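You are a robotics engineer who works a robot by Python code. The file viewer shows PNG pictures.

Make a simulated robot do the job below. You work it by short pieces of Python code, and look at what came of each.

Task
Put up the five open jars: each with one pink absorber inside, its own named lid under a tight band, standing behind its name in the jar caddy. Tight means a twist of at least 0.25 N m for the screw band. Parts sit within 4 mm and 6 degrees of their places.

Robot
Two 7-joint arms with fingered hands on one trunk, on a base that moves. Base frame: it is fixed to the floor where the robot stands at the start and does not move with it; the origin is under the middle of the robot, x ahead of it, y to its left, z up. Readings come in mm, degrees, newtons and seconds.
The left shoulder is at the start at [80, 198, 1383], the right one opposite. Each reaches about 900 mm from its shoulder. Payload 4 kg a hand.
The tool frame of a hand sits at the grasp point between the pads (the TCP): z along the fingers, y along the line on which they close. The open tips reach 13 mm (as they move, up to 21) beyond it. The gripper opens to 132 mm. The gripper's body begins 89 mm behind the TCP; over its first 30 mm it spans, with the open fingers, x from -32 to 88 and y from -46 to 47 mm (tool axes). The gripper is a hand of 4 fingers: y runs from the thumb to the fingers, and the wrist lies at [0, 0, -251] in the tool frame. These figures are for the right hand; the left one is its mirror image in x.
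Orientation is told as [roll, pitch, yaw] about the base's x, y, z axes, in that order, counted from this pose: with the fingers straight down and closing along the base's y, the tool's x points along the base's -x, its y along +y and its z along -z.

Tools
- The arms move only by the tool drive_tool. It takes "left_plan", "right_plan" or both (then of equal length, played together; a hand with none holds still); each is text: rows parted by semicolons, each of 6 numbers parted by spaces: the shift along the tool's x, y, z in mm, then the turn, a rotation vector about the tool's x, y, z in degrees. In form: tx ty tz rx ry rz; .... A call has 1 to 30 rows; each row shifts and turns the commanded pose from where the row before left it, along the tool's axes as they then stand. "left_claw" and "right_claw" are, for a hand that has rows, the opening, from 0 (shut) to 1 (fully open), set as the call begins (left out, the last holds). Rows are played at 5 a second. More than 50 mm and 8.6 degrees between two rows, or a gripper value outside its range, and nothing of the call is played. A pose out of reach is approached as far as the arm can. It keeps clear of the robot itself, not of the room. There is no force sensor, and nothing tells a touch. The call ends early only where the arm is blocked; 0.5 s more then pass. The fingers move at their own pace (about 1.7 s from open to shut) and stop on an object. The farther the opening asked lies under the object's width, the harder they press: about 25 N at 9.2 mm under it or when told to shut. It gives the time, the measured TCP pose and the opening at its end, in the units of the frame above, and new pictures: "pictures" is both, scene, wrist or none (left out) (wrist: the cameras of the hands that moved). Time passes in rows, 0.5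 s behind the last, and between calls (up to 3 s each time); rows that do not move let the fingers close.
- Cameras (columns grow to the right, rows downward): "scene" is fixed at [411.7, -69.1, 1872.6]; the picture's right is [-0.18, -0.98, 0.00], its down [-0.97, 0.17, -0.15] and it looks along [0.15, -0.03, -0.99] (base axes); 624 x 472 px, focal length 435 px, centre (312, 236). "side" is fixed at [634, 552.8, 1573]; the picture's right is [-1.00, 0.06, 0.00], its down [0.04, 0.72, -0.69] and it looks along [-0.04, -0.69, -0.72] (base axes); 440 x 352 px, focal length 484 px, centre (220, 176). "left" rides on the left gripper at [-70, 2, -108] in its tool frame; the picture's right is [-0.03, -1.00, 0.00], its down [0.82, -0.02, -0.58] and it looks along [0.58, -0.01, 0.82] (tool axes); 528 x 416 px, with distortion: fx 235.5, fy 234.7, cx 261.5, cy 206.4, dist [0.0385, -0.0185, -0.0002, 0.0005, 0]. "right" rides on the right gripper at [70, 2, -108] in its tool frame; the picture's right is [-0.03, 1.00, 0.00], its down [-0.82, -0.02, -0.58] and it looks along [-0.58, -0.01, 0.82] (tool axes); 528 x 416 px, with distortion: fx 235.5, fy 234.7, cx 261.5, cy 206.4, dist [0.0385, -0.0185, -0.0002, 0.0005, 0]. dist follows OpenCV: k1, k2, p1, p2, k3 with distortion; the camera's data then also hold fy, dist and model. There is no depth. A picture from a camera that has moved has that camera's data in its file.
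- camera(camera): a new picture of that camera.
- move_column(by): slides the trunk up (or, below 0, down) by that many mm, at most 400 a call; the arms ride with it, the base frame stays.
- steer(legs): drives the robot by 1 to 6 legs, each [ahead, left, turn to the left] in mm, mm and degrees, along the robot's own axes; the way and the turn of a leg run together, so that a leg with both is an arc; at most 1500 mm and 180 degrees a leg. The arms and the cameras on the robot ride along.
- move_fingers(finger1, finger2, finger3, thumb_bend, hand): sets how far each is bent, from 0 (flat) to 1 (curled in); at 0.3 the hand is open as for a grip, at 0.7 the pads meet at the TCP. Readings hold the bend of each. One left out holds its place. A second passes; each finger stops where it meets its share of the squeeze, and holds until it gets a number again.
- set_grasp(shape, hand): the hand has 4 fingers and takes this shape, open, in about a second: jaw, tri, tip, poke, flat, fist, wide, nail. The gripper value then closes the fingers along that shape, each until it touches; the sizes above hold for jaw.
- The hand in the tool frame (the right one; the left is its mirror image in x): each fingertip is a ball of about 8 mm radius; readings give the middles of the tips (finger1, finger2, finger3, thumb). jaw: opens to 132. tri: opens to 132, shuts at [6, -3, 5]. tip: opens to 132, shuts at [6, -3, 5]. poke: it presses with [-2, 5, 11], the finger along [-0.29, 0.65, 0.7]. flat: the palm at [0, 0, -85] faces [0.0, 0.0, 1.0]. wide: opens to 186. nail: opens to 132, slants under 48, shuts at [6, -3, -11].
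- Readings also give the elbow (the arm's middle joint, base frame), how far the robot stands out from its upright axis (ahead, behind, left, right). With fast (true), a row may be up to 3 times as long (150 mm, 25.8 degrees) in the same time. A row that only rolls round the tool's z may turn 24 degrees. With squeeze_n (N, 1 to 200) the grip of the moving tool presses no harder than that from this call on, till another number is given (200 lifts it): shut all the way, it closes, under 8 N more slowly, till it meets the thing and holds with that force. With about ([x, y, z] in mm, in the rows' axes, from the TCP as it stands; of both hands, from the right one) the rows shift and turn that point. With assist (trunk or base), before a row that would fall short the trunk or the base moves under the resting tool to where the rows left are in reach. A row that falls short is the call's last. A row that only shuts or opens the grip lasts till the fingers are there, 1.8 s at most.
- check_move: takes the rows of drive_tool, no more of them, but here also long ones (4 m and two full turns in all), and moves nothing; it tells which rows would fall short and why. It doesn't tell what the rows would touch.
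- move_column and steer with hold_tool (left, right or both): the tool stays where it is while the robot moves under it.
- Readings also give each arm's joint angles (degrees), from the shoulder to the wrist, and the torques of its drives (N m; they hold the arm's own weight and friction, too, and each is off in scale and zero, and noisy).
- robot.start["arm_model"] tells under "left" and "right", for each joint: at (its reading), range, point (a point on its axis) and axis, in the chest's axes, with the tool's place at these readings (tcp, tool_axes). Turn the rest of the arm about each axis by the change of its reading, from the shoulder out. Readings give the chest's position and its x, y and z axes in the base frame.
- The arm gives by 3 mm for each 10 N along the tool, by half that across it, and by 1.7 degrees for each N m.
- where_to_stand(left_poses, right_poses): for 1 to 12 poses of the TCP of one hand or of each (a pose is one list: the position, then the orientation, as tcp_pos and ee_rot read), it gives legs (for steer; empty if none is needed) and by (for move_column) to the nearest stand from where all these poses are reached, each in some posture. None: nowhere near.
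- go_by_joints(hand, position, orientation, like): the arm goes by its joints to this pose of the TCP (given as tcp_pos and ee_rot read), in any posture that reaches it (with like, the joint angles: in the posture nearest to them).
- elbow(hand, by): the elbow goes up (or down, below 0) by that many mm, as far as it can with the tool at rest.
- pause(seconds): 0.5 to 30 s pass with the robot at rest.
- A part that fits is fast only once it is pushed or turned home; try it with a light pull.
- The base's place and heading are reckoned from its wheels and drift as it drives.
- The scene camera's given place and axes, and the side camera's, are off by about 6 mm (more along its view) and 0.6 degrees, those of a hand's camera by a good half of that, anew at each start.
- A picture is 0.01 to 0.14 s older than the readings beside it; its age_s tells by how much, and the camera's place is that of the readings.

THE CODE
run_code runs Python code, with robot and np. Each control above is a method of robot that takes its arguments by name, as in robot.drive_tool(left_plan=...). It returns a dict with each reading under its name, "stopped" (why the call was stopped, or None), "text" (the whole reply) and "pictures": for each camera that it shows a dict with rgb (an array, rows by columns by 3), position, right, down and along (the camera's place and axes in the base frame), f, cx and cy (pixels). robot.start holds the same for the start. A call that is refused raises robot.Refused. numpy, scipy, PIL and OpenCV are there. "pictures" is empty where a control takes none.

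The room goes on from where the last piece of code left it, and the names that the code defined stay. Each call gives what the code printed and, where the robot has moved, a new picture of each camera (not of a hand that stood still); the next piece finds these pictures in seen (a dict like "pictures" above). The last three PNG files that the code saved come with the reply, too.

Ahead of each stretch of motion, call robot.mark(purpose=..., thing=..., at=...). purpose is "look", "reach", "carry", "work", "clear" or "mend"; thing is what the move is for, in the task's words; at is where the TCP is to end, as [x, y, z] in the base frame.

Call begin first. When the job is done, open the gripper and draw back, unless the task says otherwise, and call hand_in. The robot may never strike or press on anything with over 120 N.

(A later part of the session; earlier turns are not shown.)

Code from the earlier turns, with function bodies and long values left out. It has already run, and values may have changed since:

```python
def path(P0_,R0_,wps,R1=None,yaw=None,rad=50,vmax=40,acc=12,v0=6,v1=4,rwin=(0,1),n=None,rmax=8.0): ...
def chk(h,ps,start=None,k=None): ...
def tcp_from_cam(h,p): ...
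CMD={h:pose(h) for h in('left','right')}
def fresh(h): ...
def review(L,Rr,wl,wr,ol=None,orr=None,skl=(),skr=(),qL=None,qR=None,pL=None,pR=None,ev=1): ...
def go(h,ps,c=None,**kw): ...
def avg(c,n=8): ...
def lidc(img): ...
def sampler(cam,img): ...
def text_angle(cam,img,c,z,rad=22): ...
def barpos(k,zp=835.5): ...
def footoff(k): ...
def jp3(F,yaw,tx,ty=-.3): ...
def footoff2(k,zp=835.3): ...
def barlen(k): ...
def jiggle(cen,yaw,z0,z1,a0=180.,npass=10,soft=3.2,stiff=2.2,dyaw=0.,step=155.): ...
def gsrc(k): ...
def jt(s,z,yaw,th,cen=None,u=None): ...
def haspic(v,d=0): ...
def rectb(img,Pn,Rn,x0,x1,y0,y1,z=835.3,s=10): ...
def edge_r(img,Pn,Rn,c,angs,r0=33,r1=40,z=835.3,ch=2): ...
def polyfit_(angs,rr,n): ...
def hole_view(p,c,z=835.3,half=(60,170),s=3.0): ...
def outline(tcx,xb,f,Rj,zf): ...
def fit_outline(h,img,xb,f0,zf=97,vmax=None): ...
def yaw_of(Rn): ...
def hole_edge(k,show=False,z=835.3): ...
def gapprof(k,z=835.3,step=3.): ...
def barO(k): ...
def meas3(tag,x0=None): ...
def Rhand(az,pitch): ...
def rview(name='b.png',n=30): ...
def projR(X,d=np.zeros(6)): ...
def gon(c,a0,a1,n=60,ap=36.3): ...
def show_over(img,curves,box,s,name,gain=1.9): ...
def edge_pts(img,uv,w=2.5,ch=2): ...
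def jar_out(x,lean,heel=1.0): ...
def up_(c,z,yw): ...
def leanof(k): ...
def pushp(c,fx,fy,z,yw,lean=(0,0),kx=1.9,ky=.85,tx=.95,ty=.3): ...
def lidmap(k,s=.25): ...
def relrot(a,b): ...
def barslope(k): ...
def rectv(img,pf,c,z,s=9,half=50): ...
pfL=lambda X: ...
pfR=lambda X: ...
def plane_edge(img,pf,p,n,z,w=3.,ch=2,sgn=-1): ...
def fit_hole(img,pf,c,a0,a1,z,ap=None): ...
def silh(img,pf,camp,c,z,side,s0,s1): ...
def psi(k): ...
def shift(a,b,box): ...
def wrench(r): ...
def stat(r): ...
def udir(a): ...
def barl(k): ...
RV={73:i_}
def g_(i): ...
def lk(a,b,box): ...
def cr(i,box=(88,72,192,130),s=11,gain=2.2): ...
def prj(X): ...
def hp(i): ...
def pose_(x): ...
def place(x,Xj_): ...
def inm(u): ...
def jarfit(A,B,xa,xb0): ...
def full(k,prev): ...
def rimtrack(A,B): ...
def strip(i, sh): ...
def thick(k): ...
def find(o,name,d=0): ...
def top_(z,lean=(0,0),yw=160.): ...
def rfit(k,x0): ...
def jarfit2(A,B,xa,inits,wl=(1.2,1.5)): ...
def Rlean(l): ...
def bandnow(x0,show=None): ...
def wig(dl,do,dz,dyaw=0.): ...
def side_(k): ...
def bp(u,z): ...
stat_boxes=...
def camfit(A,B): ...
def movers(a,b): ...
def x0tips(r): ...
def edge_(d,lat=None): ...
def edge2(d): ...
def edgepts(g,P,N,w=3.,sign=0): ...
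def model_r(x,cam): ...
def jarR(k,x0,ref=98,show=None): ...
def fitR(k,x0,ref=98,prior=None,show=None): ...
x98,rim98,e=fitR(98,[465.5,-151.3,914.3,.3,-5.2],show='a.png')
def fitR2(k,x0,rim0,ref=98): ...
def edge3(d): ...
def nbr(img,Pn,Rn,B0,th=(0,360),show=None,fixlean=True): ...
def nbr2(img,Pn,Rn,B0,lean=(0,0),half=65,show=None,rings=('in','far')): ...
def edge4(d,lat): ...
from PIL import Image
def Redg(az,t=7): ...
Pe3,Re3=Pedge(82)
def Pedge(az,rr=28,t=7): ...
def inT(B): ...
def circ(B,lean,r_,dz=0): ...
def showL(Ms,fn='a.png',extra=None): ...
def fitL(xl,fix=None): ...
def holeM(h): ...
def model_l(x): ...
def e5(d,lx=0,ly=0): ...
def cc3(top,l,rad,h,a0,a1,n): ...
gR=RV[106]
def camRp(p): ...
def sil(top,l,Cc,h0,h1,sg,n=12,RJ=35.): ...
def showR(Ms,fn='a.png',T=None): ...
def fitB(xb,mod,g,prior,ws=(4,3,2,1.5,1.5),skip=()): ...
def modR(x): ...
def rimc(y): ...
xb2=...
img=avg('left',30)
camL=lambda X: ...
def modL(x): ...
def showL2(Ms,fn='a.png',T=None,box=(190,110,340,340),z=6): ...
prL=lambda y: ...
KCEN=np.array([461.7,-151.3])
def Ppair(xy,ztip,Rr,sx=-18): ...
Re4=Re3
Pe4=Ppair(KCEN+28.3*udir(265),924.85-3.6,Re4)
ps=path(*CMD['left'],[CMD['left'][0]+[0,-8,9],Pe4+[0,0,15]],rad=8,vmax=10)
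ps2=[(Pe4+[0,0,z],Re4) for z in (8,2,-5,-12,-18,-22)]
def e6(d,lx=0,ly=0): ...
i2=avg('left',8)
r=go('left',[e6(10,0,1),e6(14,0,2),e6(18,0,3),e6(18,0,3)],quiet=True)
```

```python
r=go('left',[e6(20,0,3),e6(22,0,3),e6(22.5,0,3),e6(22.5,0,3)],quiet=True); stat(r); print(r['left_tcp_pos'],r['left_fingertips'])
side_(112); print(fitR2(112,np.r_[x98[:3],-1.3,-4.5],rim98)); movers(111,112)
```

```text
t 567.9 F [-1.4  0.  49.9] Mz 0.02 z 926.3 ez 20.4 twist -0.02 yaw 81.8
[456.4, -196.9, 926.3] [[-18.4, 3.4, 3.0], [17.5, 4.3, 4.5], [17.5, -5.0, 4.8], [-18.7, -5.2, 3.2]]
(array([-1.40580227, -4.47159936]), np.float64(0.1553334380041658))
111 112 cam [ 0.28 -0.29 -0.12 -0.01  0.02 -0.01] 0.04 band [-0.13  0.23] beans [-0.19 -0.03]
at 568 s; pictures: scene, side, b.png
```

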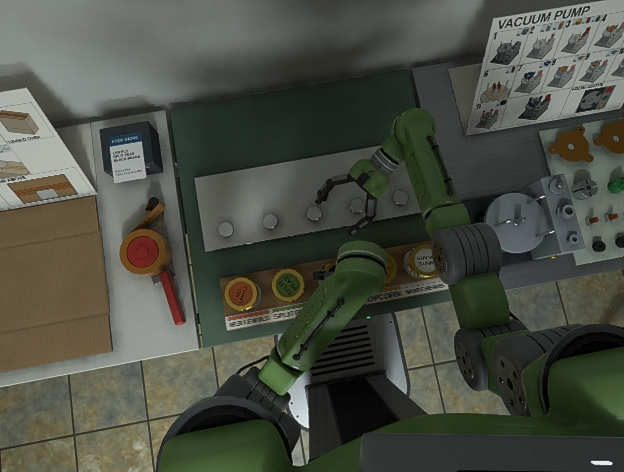

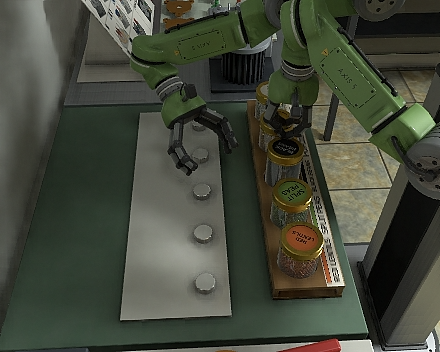

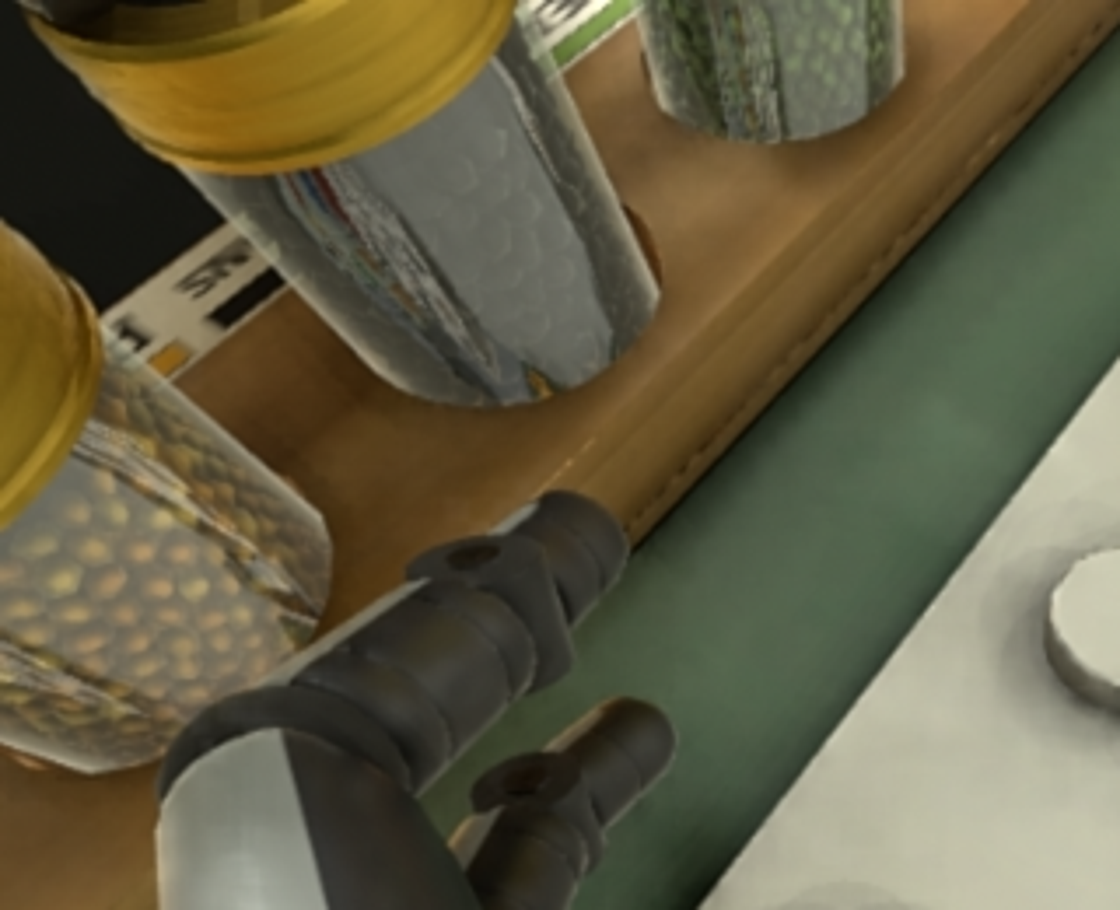

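```python
stat_boxes0=list(stat_boxes); stat_boxes=[s for s in stat_boxes0 if s[0]!=(0,75,25,150)]+[((0,70,30,130),895),((40,140,80,200),850)]
xbR=xb2.copy()
def modK(x):
    cam,Cc=camRp(x[:6]); K=x[6:9]; l=x[9:11]; RJ=xbR[15]; Rs=xbR[16]; o={}
    o['sK']=cc3(K,l,Rs,-16.3,272,378,40); o['iK']=cc3(K,l,26.64,0,315,340,8)
    o['K1']=sil(K,l,Cc,-28,-72,1,20,RJ=RJ); o['K2']=sil(K,l,Cc,-52,-76,-1,14,RJ=RJ); o['K3']=sil(K,l,Cc,-28,-38,-1,6,RJ=RJ)
    return {k:cam(v) for k,v in o.items()}
def Kfit(k,x0=None,show=False):
    p,_,e=camfit(RV[106],RV[k]); pc=xbR[:6]+p
    x0=np.r_[pc,(xbR[6:11] if x0 is None else x0)]
    x,T,er,cov=fitB(x0,modK,RV[k],lambda y:np.r_[(y[:6]-pc)*200,(rimc(y)-rimc(xbR))/.05],ws=(5,3,2,1.5,1.5),skip=('iK',))
    print(k,'z',x[8].round(2),'above seat',(x[8]-xbR[13]).round(2),'lean',x[9:11].round(2),'rim',rimc(x).round(2),'cam',round(e,2),er)
    return x[6:11]
print(sorted(k for k in RV if isinstance(k,int))[-30:])
for k in range(98,113):
    if k in RV:
        try: Kfit(k)
        except Exception as ex: print(k,ex)
```

```text
[83, 84, 85, 86, 87, 88, 89, 90, 91, 92, 93, 94, 95, 96, 97, 98, 99, 100, 101, 102, 103, 104, 105, 106, 107, 108, 109, 110, 111, 112]
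98 z 909.92 above seat 6.78 lean [ 1.68 -5.5 ] rim [ 461.63 -146.82] cam 0.12 {'sK': 0.16, 'K1': 0.16, 'K2': 0.11, 'K3': 0.09}
99 z 909.47 above seat 6.34 lean [ 0.95 -4.96] rim [ 461.62 -146.83] cam 0.17 {'sK': 0.17, 'K1': 0.21, 'K2': 0.11, 'K3': 0.35}
100 z 909.48 above seat 6.34 lean [ 0.66 -4.61] rim [ 461.61 -146.86] cam 0.18 {'sK': 0.17, 'K1': 0.18, 'K2': 0.13, 'K3': 0.29}
101 z 910.03 above seat 6.9 lean [ 0.92 -4.35] rim [ 461.62 -146.83] cam 0.16 {'sK': 0.2, 'K1': 0.24, 'K2': 0.07, 'K3': 0.33}
102 z 909.67 above seat 6.53 lean [ 0.6  -4.28] rim [ 461.62 -146.84] cam 0.14 {'sK': 0.18, 'K1': 0.19, 'K2': 0.08, 'K3': 0.27}
103 z 909.54 above seat 6.41 lean [ 0.32 -4.07] rim [ 461.61 -146.82] cam 0.19 {'sK': 0.2, 'K1': 0.23, 'K2': 0.09, 'K3': 0.31}
104 z 909.57 above seat 6.43 lean [ 0.34 -4.08] rim [ 461.61 -146.82] cam 0.19 {'sK': 0.19, 'K1': 0.23, 'K2': 0.09, 'K3': 0.31}
105 z 909.43 above seat 6.29 lean [ 0.44 -4.3 ] rim [ 461.62 -146.82] cam 0.2 {'sK': 0.16, 'K1': 0.26, 'K2': 0.09, 'K3': 0.35}
106 z 909.38 above seat 6.24 lean [-0.16 -4.05] rim [ 461.61 -146.82] cam 0.0 {'sK': 0.17, 'K1': 0.23, 'K2': 0.06, 'K3': 0.31}
107 z 909.73 above seat 6.6 lean [ 0.52 -4.09] rim [ 461.61 -146.82] cam 0.16 {'sK': 0.19, 'K1': 0.22, 'K2': 0.06, 'K3': 0.29}
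108 z 909.55 above seat 6.41 lean [ 0.98 -3.73] rim [ 461.63 -146.8 ] cam 0.31 {'sK': 0.14, 'K1': 0.27, 'K2': 0.07, 'K3': 0.37}
109 z 909.71 above seat 6.57 lean [ 0.14 -3.83] rim [ 461.62 -146.8 ] cam 0.07 {'sK': 0.15, 'K1': 0.26, 'K2': 0.11, 'K3': 0.28}
110 z 909.53 above seat 6.39 lean [-0.23 -4.06] rim [ 461.61 -146.82] cam 0.04 {'sK': 0.18, 'K1': 0.23, 'K2': 0.11, 'K3': 0.33}
111 z 908.96 above seat 5.83 lean [-0.8 -4.5] rim [ 461.61 -146.83] cam 0.2 {'sK': 0.18, 'K1': 0.29, 'K2': 0.11, 'K3': 0.07}
112 z 908.76 above seat 5.62 lean [-0.99 -4.69] rim [ 461.6  -146.84] cam 0.22 {'sK': 0.16, 'K1': 0.21, 'K2': 0.09, 'K3': 0.14}
at 568 s; pictures: none, as the robot has not moved
```

```python
r=go('left',[e6(22.5,3,2),e6(22.5,6,2),e6(22.5,6,2),e6(22.5,1,2),e6(22.5,-4,2),e6(22.5,-5,2),e6(23,-1,2),e6(23.5,1,2)],quiet=True); stat(r); print(r['left_tcp_pos'],r['left_fingertips'])
side_(113); kk=Kfit(113); movers(112,113)
```

```text
t 569.7 F [-2.1  1.4 49.8] Mz 0.06 z 927.4 ez 22.5 twist -0.07 yaw 81.5
[456.0, -197.0, 927.4] [[-17.8, 5.2, 2.6], [17.5, 4.3, 4.5], [17.5, -5.0, 4.8], [-17.5, -2.8, 2.2]]
113 z 908.66 above seat 5.52 lean [-1.03 -4.85] rim [ 461.61 -146.84] cam 0.25 {'sK': 0.16, 'K1': 0.19, 'K2': 0.15, 'K3': 0.1}
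112 113 cam [ 0.21 -0.39 -0.45 -0.   -0.02 -0.02] 0.07 band [0.1  0.19] beans [-0.12 -0.01]
at 570 s; pictures: scene, side, b.png
```

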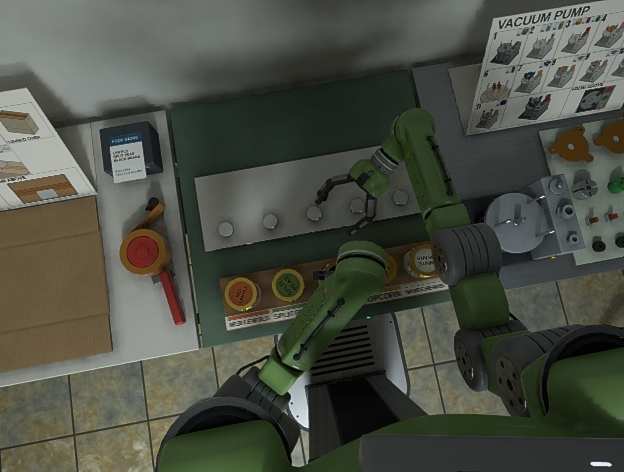

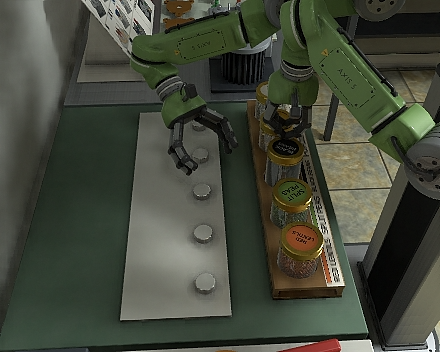

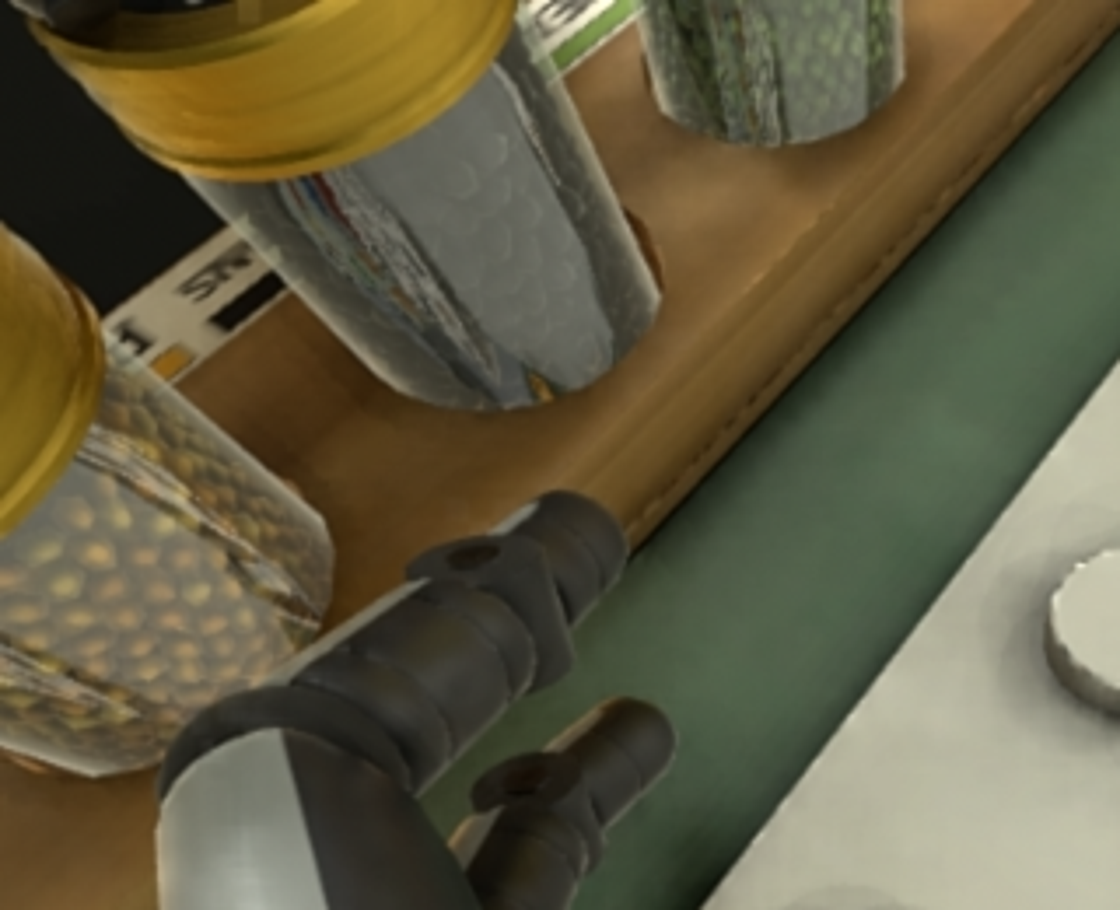

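```python
Pe3=Ppair(np.array([464.3,-123.3]),924.85,Re3); print(Pe3)
robot.mark(purpose='work',thing='black beans jar: press its high rim down into the caddy',at=Pe3.round().tolist())
ps=[e6(12,0,1),e6(1)]+path(e6(1)[0],Re4,[Pe4+[0,3,9],Pe3+[0,-3,7],Pe3+[0,0,2]],rad=5,vmax=22,v0=8)
print(len(ps)); r=go('left',ps,quiet=True); stat(r); print(r['left_tcp_pos'],r['left_fingertips'])
side_(114); kk=Kfit(114); movers(113,114)
r=go('left',[e5(6,0,1),e5(13,1,3),e5(19,1,4),e5(22,1,5),e5(22,1,5)],quiet=True); stat(r); print(r['left_tcp_pos'],r['left_fingertips'])
side_(115); kk=Kfit(115); movers(114,115)
```

```text
[ 461.89836161 -140.3885451   932.00637894]
6
   t 571.8 F [-0.1  0.5  7.5] Mz -0.06 z 932.8 ez -1.2 twist 0.06 yaw 81.8
[460.1, -138.9, 932.8] [[-17.8, 4.7, 4.3], [17.5, 4.3, 4.5], [17.5, -5.0, 4.8], [-18.1, -4.4, 3.9]]
114 z 909.23 above seat 6.1 lean [-0.7  -4.04] rim [ 461.61 -146.79] cam 0.04 {'sK': 0.14, 'K1': 0.23, 'K2': 0.08, 'K3': 0.27}
113 114 cam [-2.44 -0.27  1.04 -0.03 -0.15  0.04] 0.27 band [ 1.   -0.93] beans [0.7  0.12]
   t 572.9 F [-0.6  7.6 47.3] Mz -0.03 z 926.0 ez 16.0 twist 0.03 yaw 81.8
[462.0, -133.5, 926.0] [[-17.7, 3.9, 2.6], [17.5, 4.3, 4.5], [17.5, -5.0, 4.8], [-17.7, -5.8, 2.6]]
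115 z 909.4 above seat 6.26 lean [ 2.25 -0.35] rim [ 461.62 -146.75] cam 0.13 {'sK': 0.79, 'K1': 0.26, 'K2': 0.24, 'K3': 0.81}
114 115 cam [ 0.94 -1.25  0.45 -0.01 -0.01 -0.01] 0.15 band [ 6.27 -1.67] beans [ 0.48 -4.44]
at 573 s; pictures: scene, left, side, b.png
```

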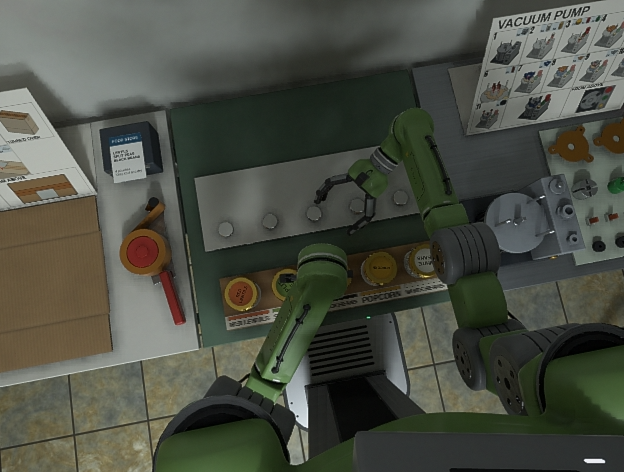

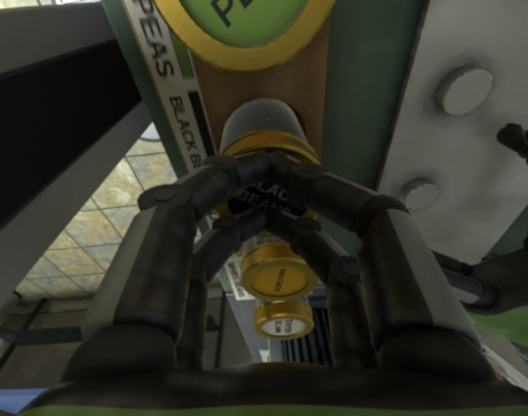

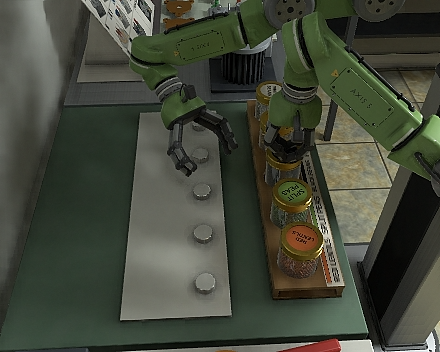

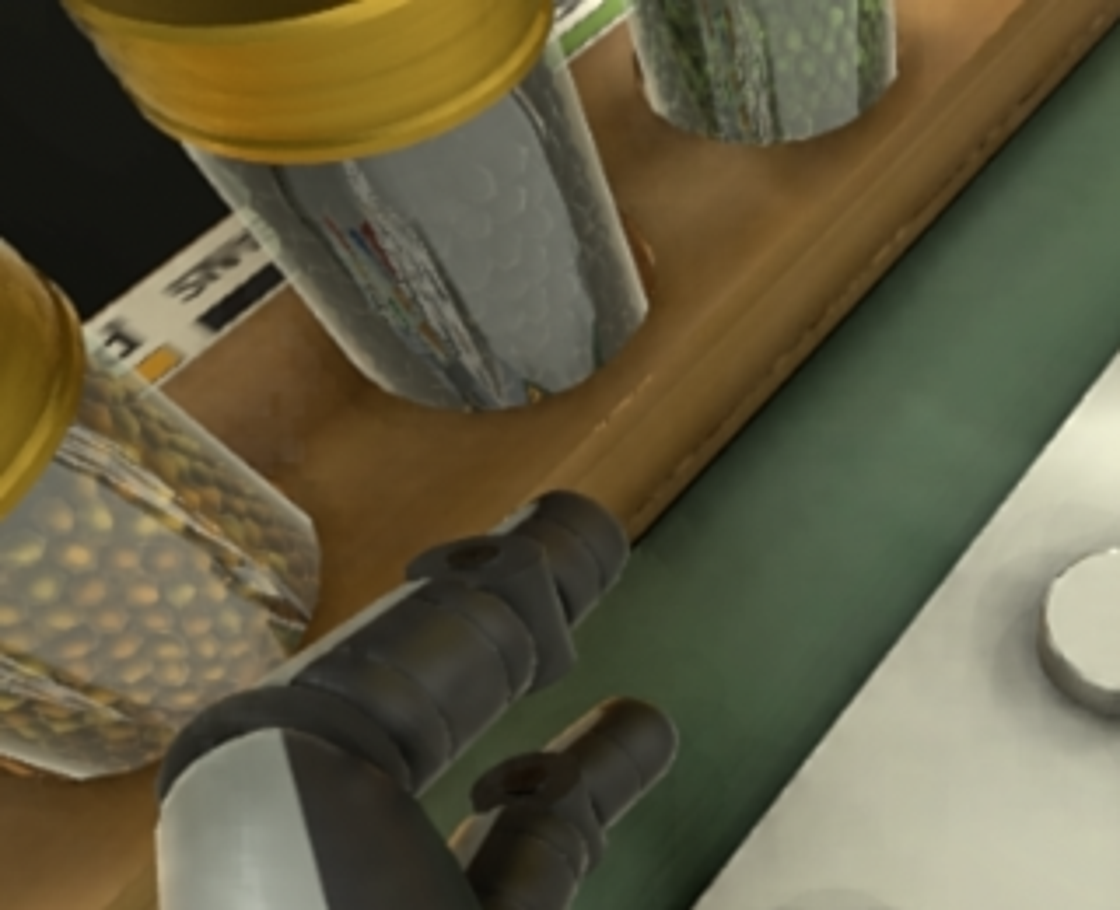

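```python
def Kfit2(k,x0,wr=.05,rim=None,show=None):
    global gR
    p,_,e=camfit(RV[106],RV[k]); pc=xbR[:6]+p; rim=rimc(xbR) if rim is None else np.array(rim)
    x,T,er,cov=fitB(np.r_[pc,x0],modK,RV[k],lambda y:np.r_[(y[:6]-pc)*200,(rimc(y)-rim)/wr],ws=(5,4,3,2,1.5,1.5),skip=('iK',))
    print(k,'top',x[6:9].round(2),'above seat',(x[8]-xbR[13]).round(2),'lean',x[9:11].round(2),'rim',rimc(x).round(2),'cam',round(e,2),er)
    if show: gR=RV[k]; showR(modK(x),show,T)
    return x[6:11]
for z in (904,907,910):
    Kfit2(115,[461.6,-146.8,z,0,0])
kk=Kfit2(115,[461.6,-146.8,907,0,0],wr=.5,show='a.png')
Kfit2(114,[461.6,-152,909,0,-4],wr=.5)
```

```text
115 top [ 463.5  -145.45  906.7 ] above seat 3.57 lean [1.52 1.23] rim [ 461.58 -147.  ] cam 0.13 {'sK': 0.16, 'K1': 0.12, 'K2': 0.12, 'K3': 0.11}
115 top [ 463.5  -145.46  906.71] above seat 3.57 lean [1.52 1.23] rim [ 461.58 -147.01] cam 0.13 {'sK': 0.16, 'K1': 0.12, 'K2': 0.12, 'K3': 0.11}
115 top [ 459.77 -145.01  906.46] above seat 3.32 lean [-1.51  1.44] rim [ 461.67 -146.81] cam 0.13 {'sK': 0.55, 'K1': 0.57, 'K2': 0.24, 'K3': 0.24}
115 top [ 463.61 -145.51  906.83] above seat 3.7 lean [1.66 1.22] rim [ 461.52 -147.05] cam 0.13 {'sK': 0.16, 'K1': 0.11, 'K2': 0.1, 'K3': 0.13}
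114 top [ 460.77 -152.09  909.34] above seat 6.21 lean [-0.58 -4.11] rim [ 461.54 -146.72] cam 0.04 {'sK': 0.13, 'K1': 0.24, 'K2': 0.09, 'K3': 0.25}
at 573 s; pictures: a.png
```

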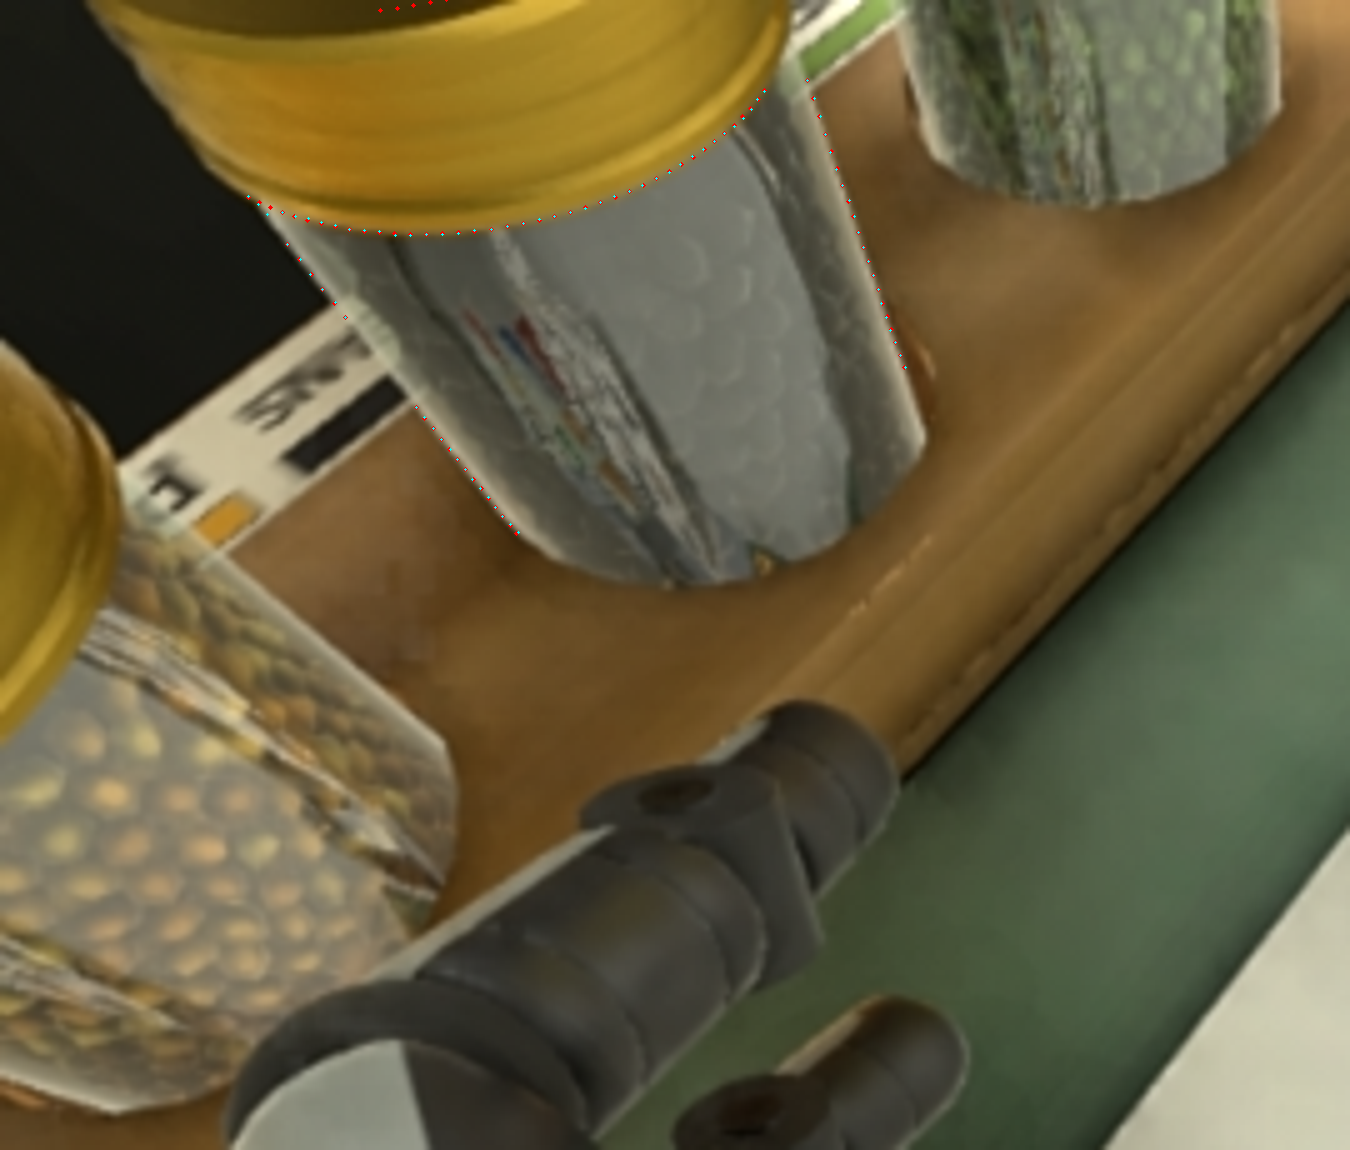

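```python
r=go('left',[e5(24,1,7),e5(26.5,1,9),e5(27.5,1,10),e5(27.5,1,10)],quiet=True); stat(r); print(r['left_tcp_pos'],r['left_fingertips'])
side_(116); kk=Kfit2(116,kk,wr=.2)
```

```text
t 573.7 F [ 0.2  3.1 56.1] Mz -0.08 z 924.2 ez 19.7 twist 0.06 yaw 81.7
[461.9, -133.0, 924.2] [[-17.7, 3.9, 2.6], [17.5, 4.3, 4.5], [17.5, -5.0, 4.8], [-17.7, -5.8, 2.6]]
116 top [ 464.05 -144.96  906.69] above seat 3.56 lean [1.97 1.61] rim [ 461.57 -146.99] cam 0.27 {'sK': 0.17, 'K1': 0.22, 'K2': 0.08, 'K3': 0.22}
at 574 s; pictures: scene, side, b.png
```

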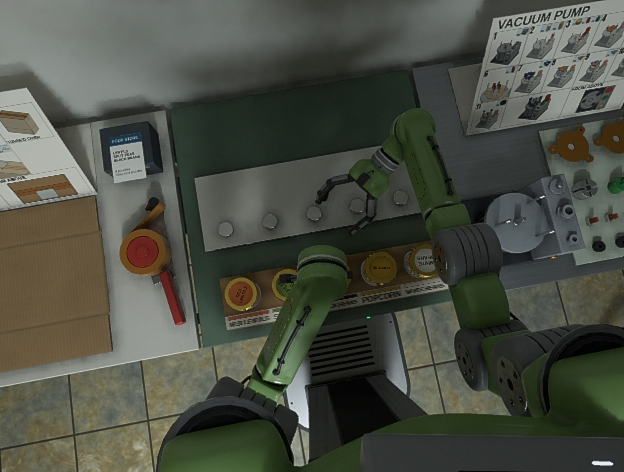

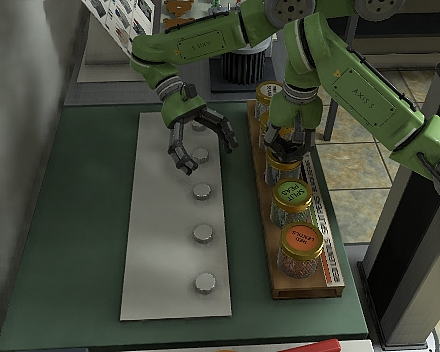

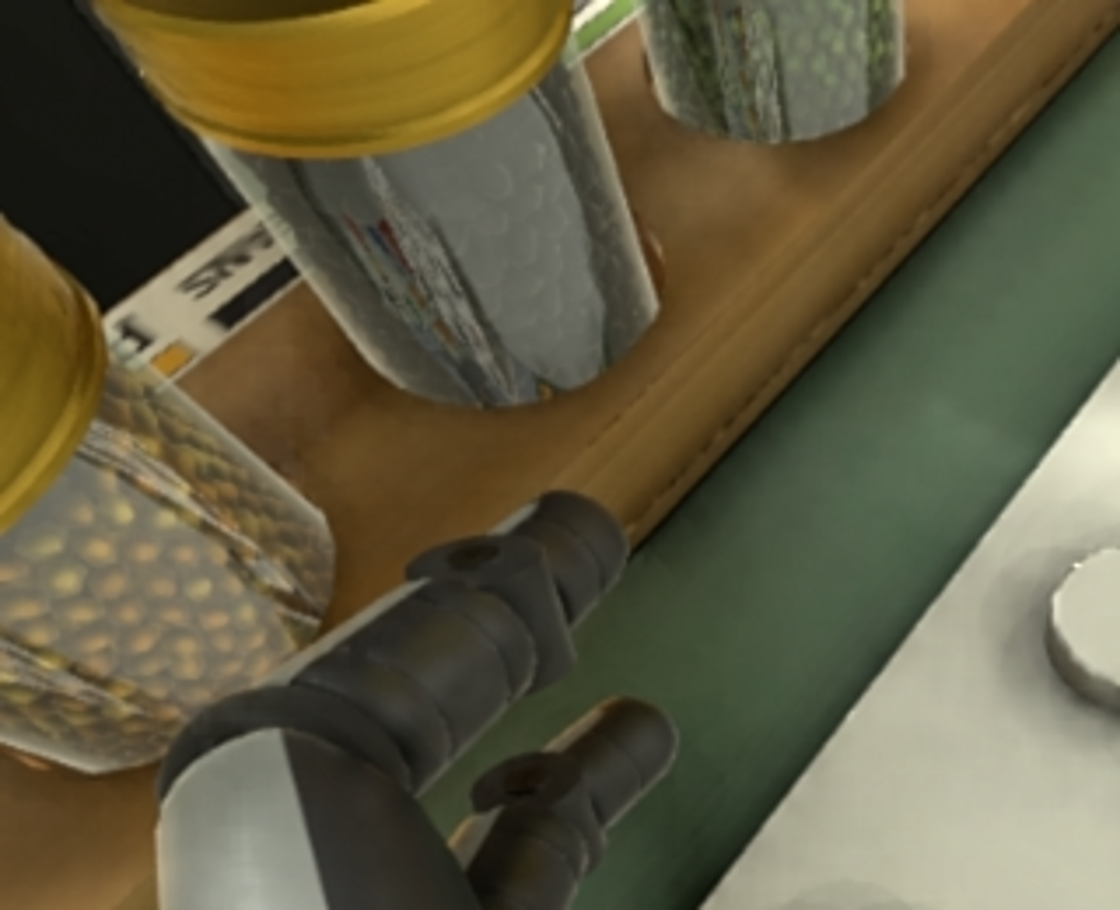

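```python
Pold=CMD['left'][0].copy()
Pe4=Ppair(np.array([463,-144.8])+27.5*udir(238),921.5,Re4); print(Pe4)
robot.mark(purpose='work',thing='black beans jar: press its opposite rim down into the caddy',at=Pe4.round().tolist())
Pup=np.array([461.9,-134,927.])
ps=[((Pold+Pup)/2,Re3),(Pup,Re3)]+path(Pup,Re4,[Pup+[0,-3,9],Pe4+[1,3,8],Pe4+[0,0,2]],rad=5,vmax=22,v0=8)
ps+=[e6(6,0,1),e6(13,0,2),e6(19,0,3),e6(21,0,3),e6(21,0,3)]
t=chk('left',ps); assert 'every row' in t
r=go('left',ps,quiet=True); stat(r); print(r['left_tcp_pos'],r['left_fingertips'])
side_(117)
for l0 in ((1.5,1.2),(0,0),(-1,-1.5)): kk=Kfit2(117,[461.6+l0[0]*1.25,-147+l0[1]*1.25,905,*l0],wr=.2)
```

```text
[ 446.02558184 -185.20986774  928.65637894]
left 11 1 every row is in reach
   t 576.1 F [-0.7 -0.  38. ] Mz -0.1 z 921.3 ez 13.6 twist 0.1 yaw 81.8
[445.0, -184.9, 921.3] [[-17.7, 3.9, 2.6], [17.5, 4.3, 4.5], [17.5, -5.0, 4.8], [-16.7, -5.7, 3.1]]
117 top [ 458.92 -151.6   904.97] above seat 1.84 lean [-2.09 -3.81] rim [ 461.49 -146.91] cam 0.19 {'sK': 0.15, 'K1': 0.19, 'K2': 0.32, 'K3': 0.08}
117 top [ 459.15 -151.7   905.18] above seat 2.04 lean [-1.95 -3.87] rim [ 461.55 -146.94] cam 0.19 {'sK': 0.13, 'K1': 0.21, 'K2': 0.27, 'K3': 0.13}
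117 top [ 459.15 -151.7   905.18] above seat 2.04 lean [-1.95 -3.87] rim [ 461.55 -146.94] cam 0.19 {'sK': 0.13, 'K1': 0.21, 'K2': 0.28, 'K3': 0.13}
at 576 s; pictures: scene, left, side, b.png
```

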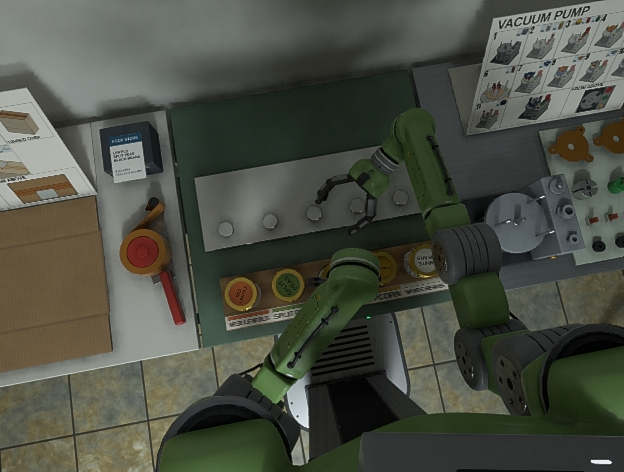

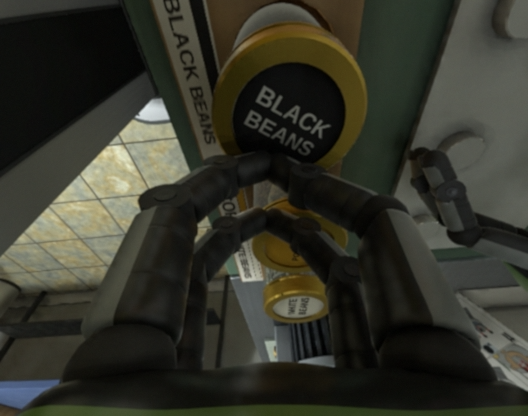

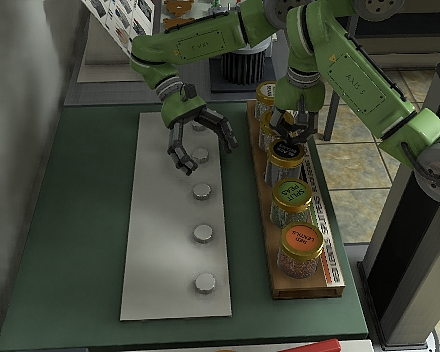

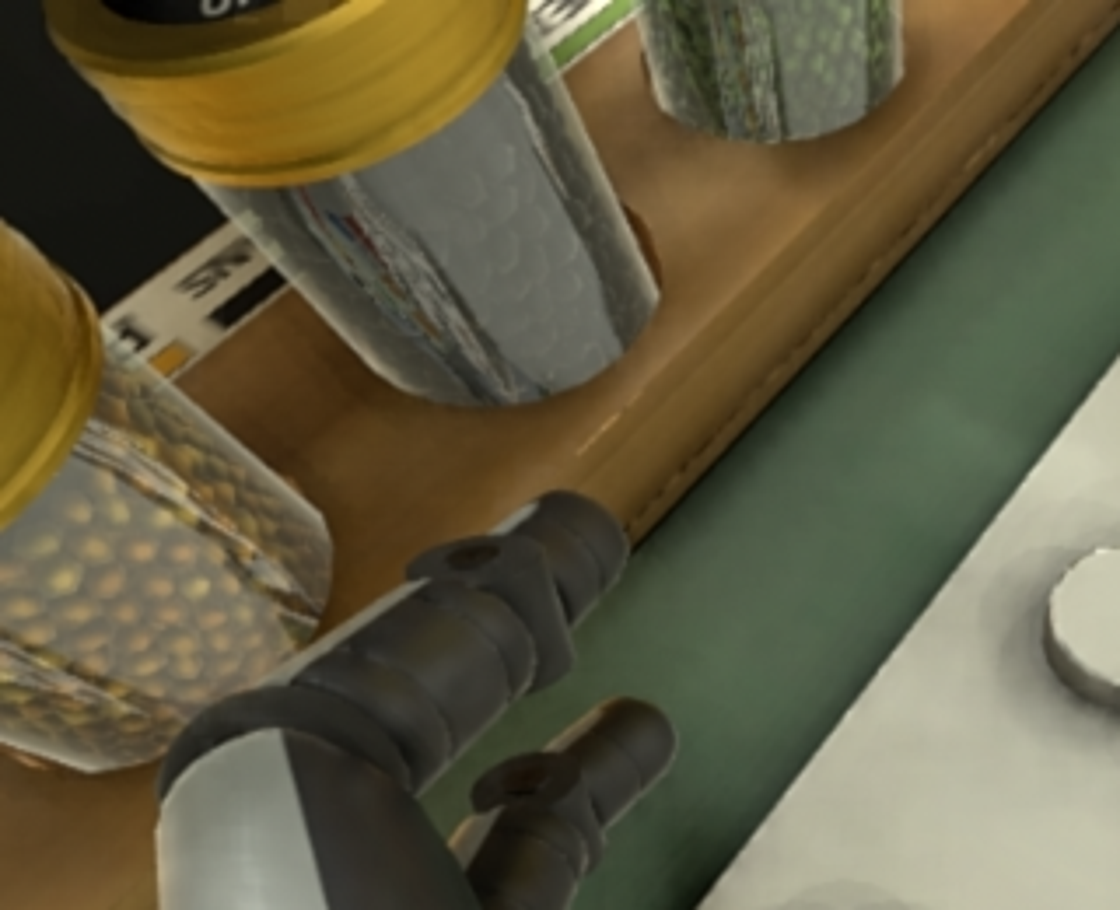

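```python
Pold=CMD['left'][0].copy()
Pe3=Ppair(np.array([459.6,-150.0])+29*udir(66),921.2,Re3); print(Pe3)
robot.mark(purpose='work',thing='black beans jar: press its high rim down till it stands flat',at=Pe3.round().tolist())
Pup=np.array([445.3,-184.5,924.])
ps=[((Pold+Pup)/2,Re3),(Pup,Re3)]+path(Pup,Re4,[Pup+[1,3,11],Pe3+[-1,-3,7],Pe3+[0,0,2]],rad=5,vmax=22,v0=8)
ps+=[e5(6,0,1),e5(13,1.5,3),e5(19,2.5,6),e5(22,3,7),e5(22,3,7)]
t=chk('left',ps); assert 'every row' in t
r=go('left',ps,quiet=True); stat(r); print(r['left_tcp_pos'],r['left_fingertips'])
side_(118)
for l0 in ((1.5,1.2),(0,0),(-1.5,-3)): kk=Kfit2(118,[461.6+l0[0]*1.25,-147+l0[1]*1.25,904,*l0],wr=.2)
```

```text
[ 468.99372426 -140.59572682  928.35637894]
left 11 1 every row is in reach
   t 578.4 F [-0.2  1.7 47.9] Mz -0.07 z 923.1 ez 16.7 twist 0.06 yaw 81.5
[471.9, -136.1, 923.1] [[-18.0, 3.2, 3.0], [17.5, 4.3, 4.5], [17.5, -5.0, 4.8], [-17.5, -5.8, 3.5]]
118 top [ 466.37 -147.71  907.83] above seat 4.69 lean [ 4.11 -1.03] rim [ 461.12 -146.39] cam 0.2 {'sK': 0.66, 'K1': 0.21, 'K2': 0.26, 'K3': 1.01}
118 top [ 464.07 -145.28  906.1 ] above seat 2.96 lean [2.15 1.26] rim [ 461.39 -146.85] cam 0.2 {'sK': 0.31, 'K1': 0.1, 'K2': 0.12, 'K3': 0.29}
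118 top [ 467.31 -148.05  908.66] above seat 5.53 lean [ 5.13 -1.41] rim [ 460.69 -146.23] cam 0.2 {'sK': 0.6, 'K1': 0.2, 'K2': 0.27, 'K3': 1.11}
at 578 s; pictures: scene, left, side, b.png
```

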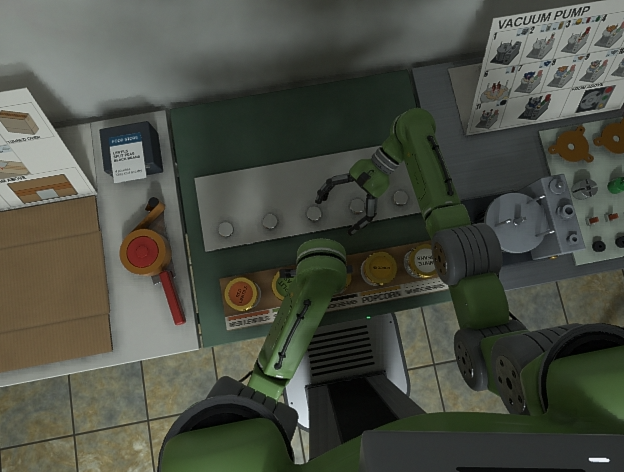

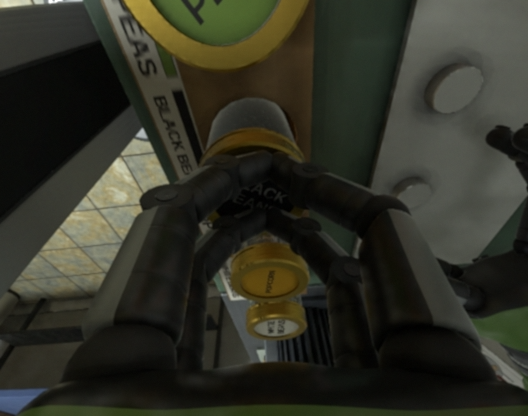

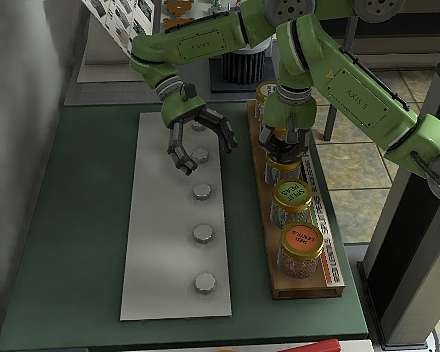

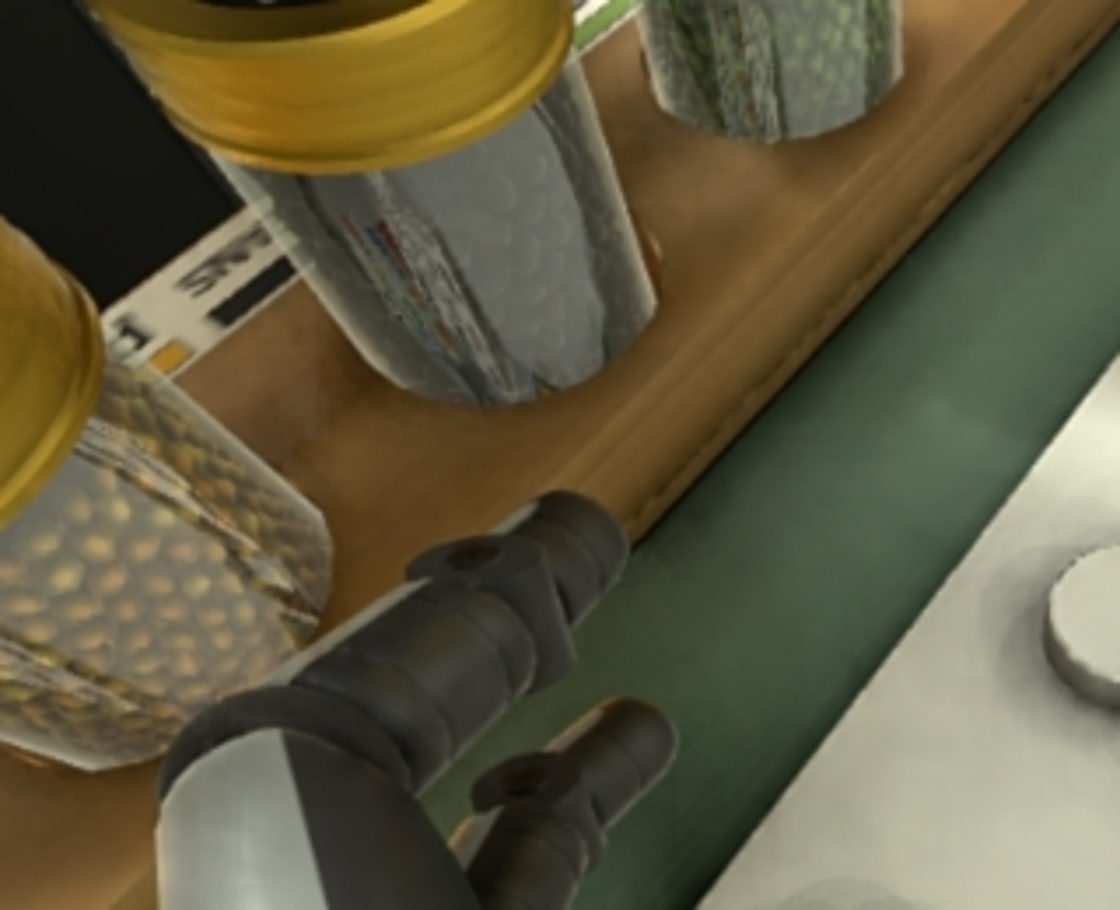

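```python
for z in (903,905,906.5):
  for l0 in ((2,1.4),(3,1),(1,1.5)): kk=Kfit2(118,[461.6+l0[0]*1.25,-147+l0[1]*1.25,z,*l0],wr=.2)
kk=Kfit2(118,[464,-145.3,905,2,1.3],wr=.2,show='a.png'); movers(116,118)
```

```text
118 top [ 464.09 -145.29  906.11] above seat 2.97 lean [2.15 1.25] rim [ 461.39 -146.86] cam 0.2 {'sK': 0.32, 'K1': 0.1, 'K2': 0.11, 'K3': 0.28}
118 top [ 464.08 -145.29  906.11] above seat 2.97 lean [2.15 1.25] rim [ 461.4  -146.86] cam 0.2 {'sK': 0.32, 'K1': 0.1, 'K2': 0.11, 'K3': 0.28}
118 top [ 466.55 -147.8   908.  ] above seat 4.86 lean [ 4.23 -1.09] rim [ 461.13 -146.4 ] cam 0.2 {'sK': 0.66, 'K1': 0.23, 'K2': 0.25, 'K3': 1.02}
118 top [ 463.85 -145.17  905.88] above seat 2.74 lean [1.95 1.36] rim [ 461.43 -146.86] cam 0.2 {'sK': 0.27, 'K1': 0.1, 'K2': 0.12, 'K3': 0.27}
118 top [ 463.97 -145.26  905.98] above seat 2.84 lean [2.02 1.29] rim [ 461.45 -146.87] cam 0.2 {'sK': 0.4, 'K1': 0.09, 'K2': 0.13, 'K3': 0.3}
118 top [ 466.12 -147.6   907.6 ] above seat 4.46 lean [ 3.6  -0.86] rim [ 461.53 -146.5 ] cam 0.2 {'sK': 0.7, 'K1': 0.27, 'K2': 0.24, 'K3': 1.09}
118 top [ 463.82 -145.16  905.85] above seat 2.71 lean [1.92 1.37] rim [ 461.43 -146.86] cam 0.2 {'sK': 0.26, 'K1': 0.1, 'K2': 0.12, 'K3': 0.28}
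118 top [ 463.82 -145.16  905.84] above seat 2.71 lean [1.92 1.37] rim [ 461.42 -146.86] cam 0.2 {'sK': 0.26, 'K1': 0.1, 'K2': 0.12, 'K3': 0.26}
118 top [ 463.81 -145.15  905.83] above seat 2.7 lean [1.92 1.37] rim [ 461.42 -146.85] cam 0.2 {'sK': 0.26, 'K1': 0.1, 'K2': 0.12, 'K3': 0.18}
118 top [ 463.86 -145.17  905.88] above seat 2.74 lean [1.95 1.36] rim [ 461.43 -146.86] cam 0.2 {'sK': 0.27, 'K1': 0.1, 'K2': 0.12, 'K3': 0.27}
116 118 cam [-0.46  0.09 -0.11  0.05  0.06  0.04] 0.1 band [ 0.07 -0.26] beans [1.08 2.12]
at 578 s; pictures: a.png
```

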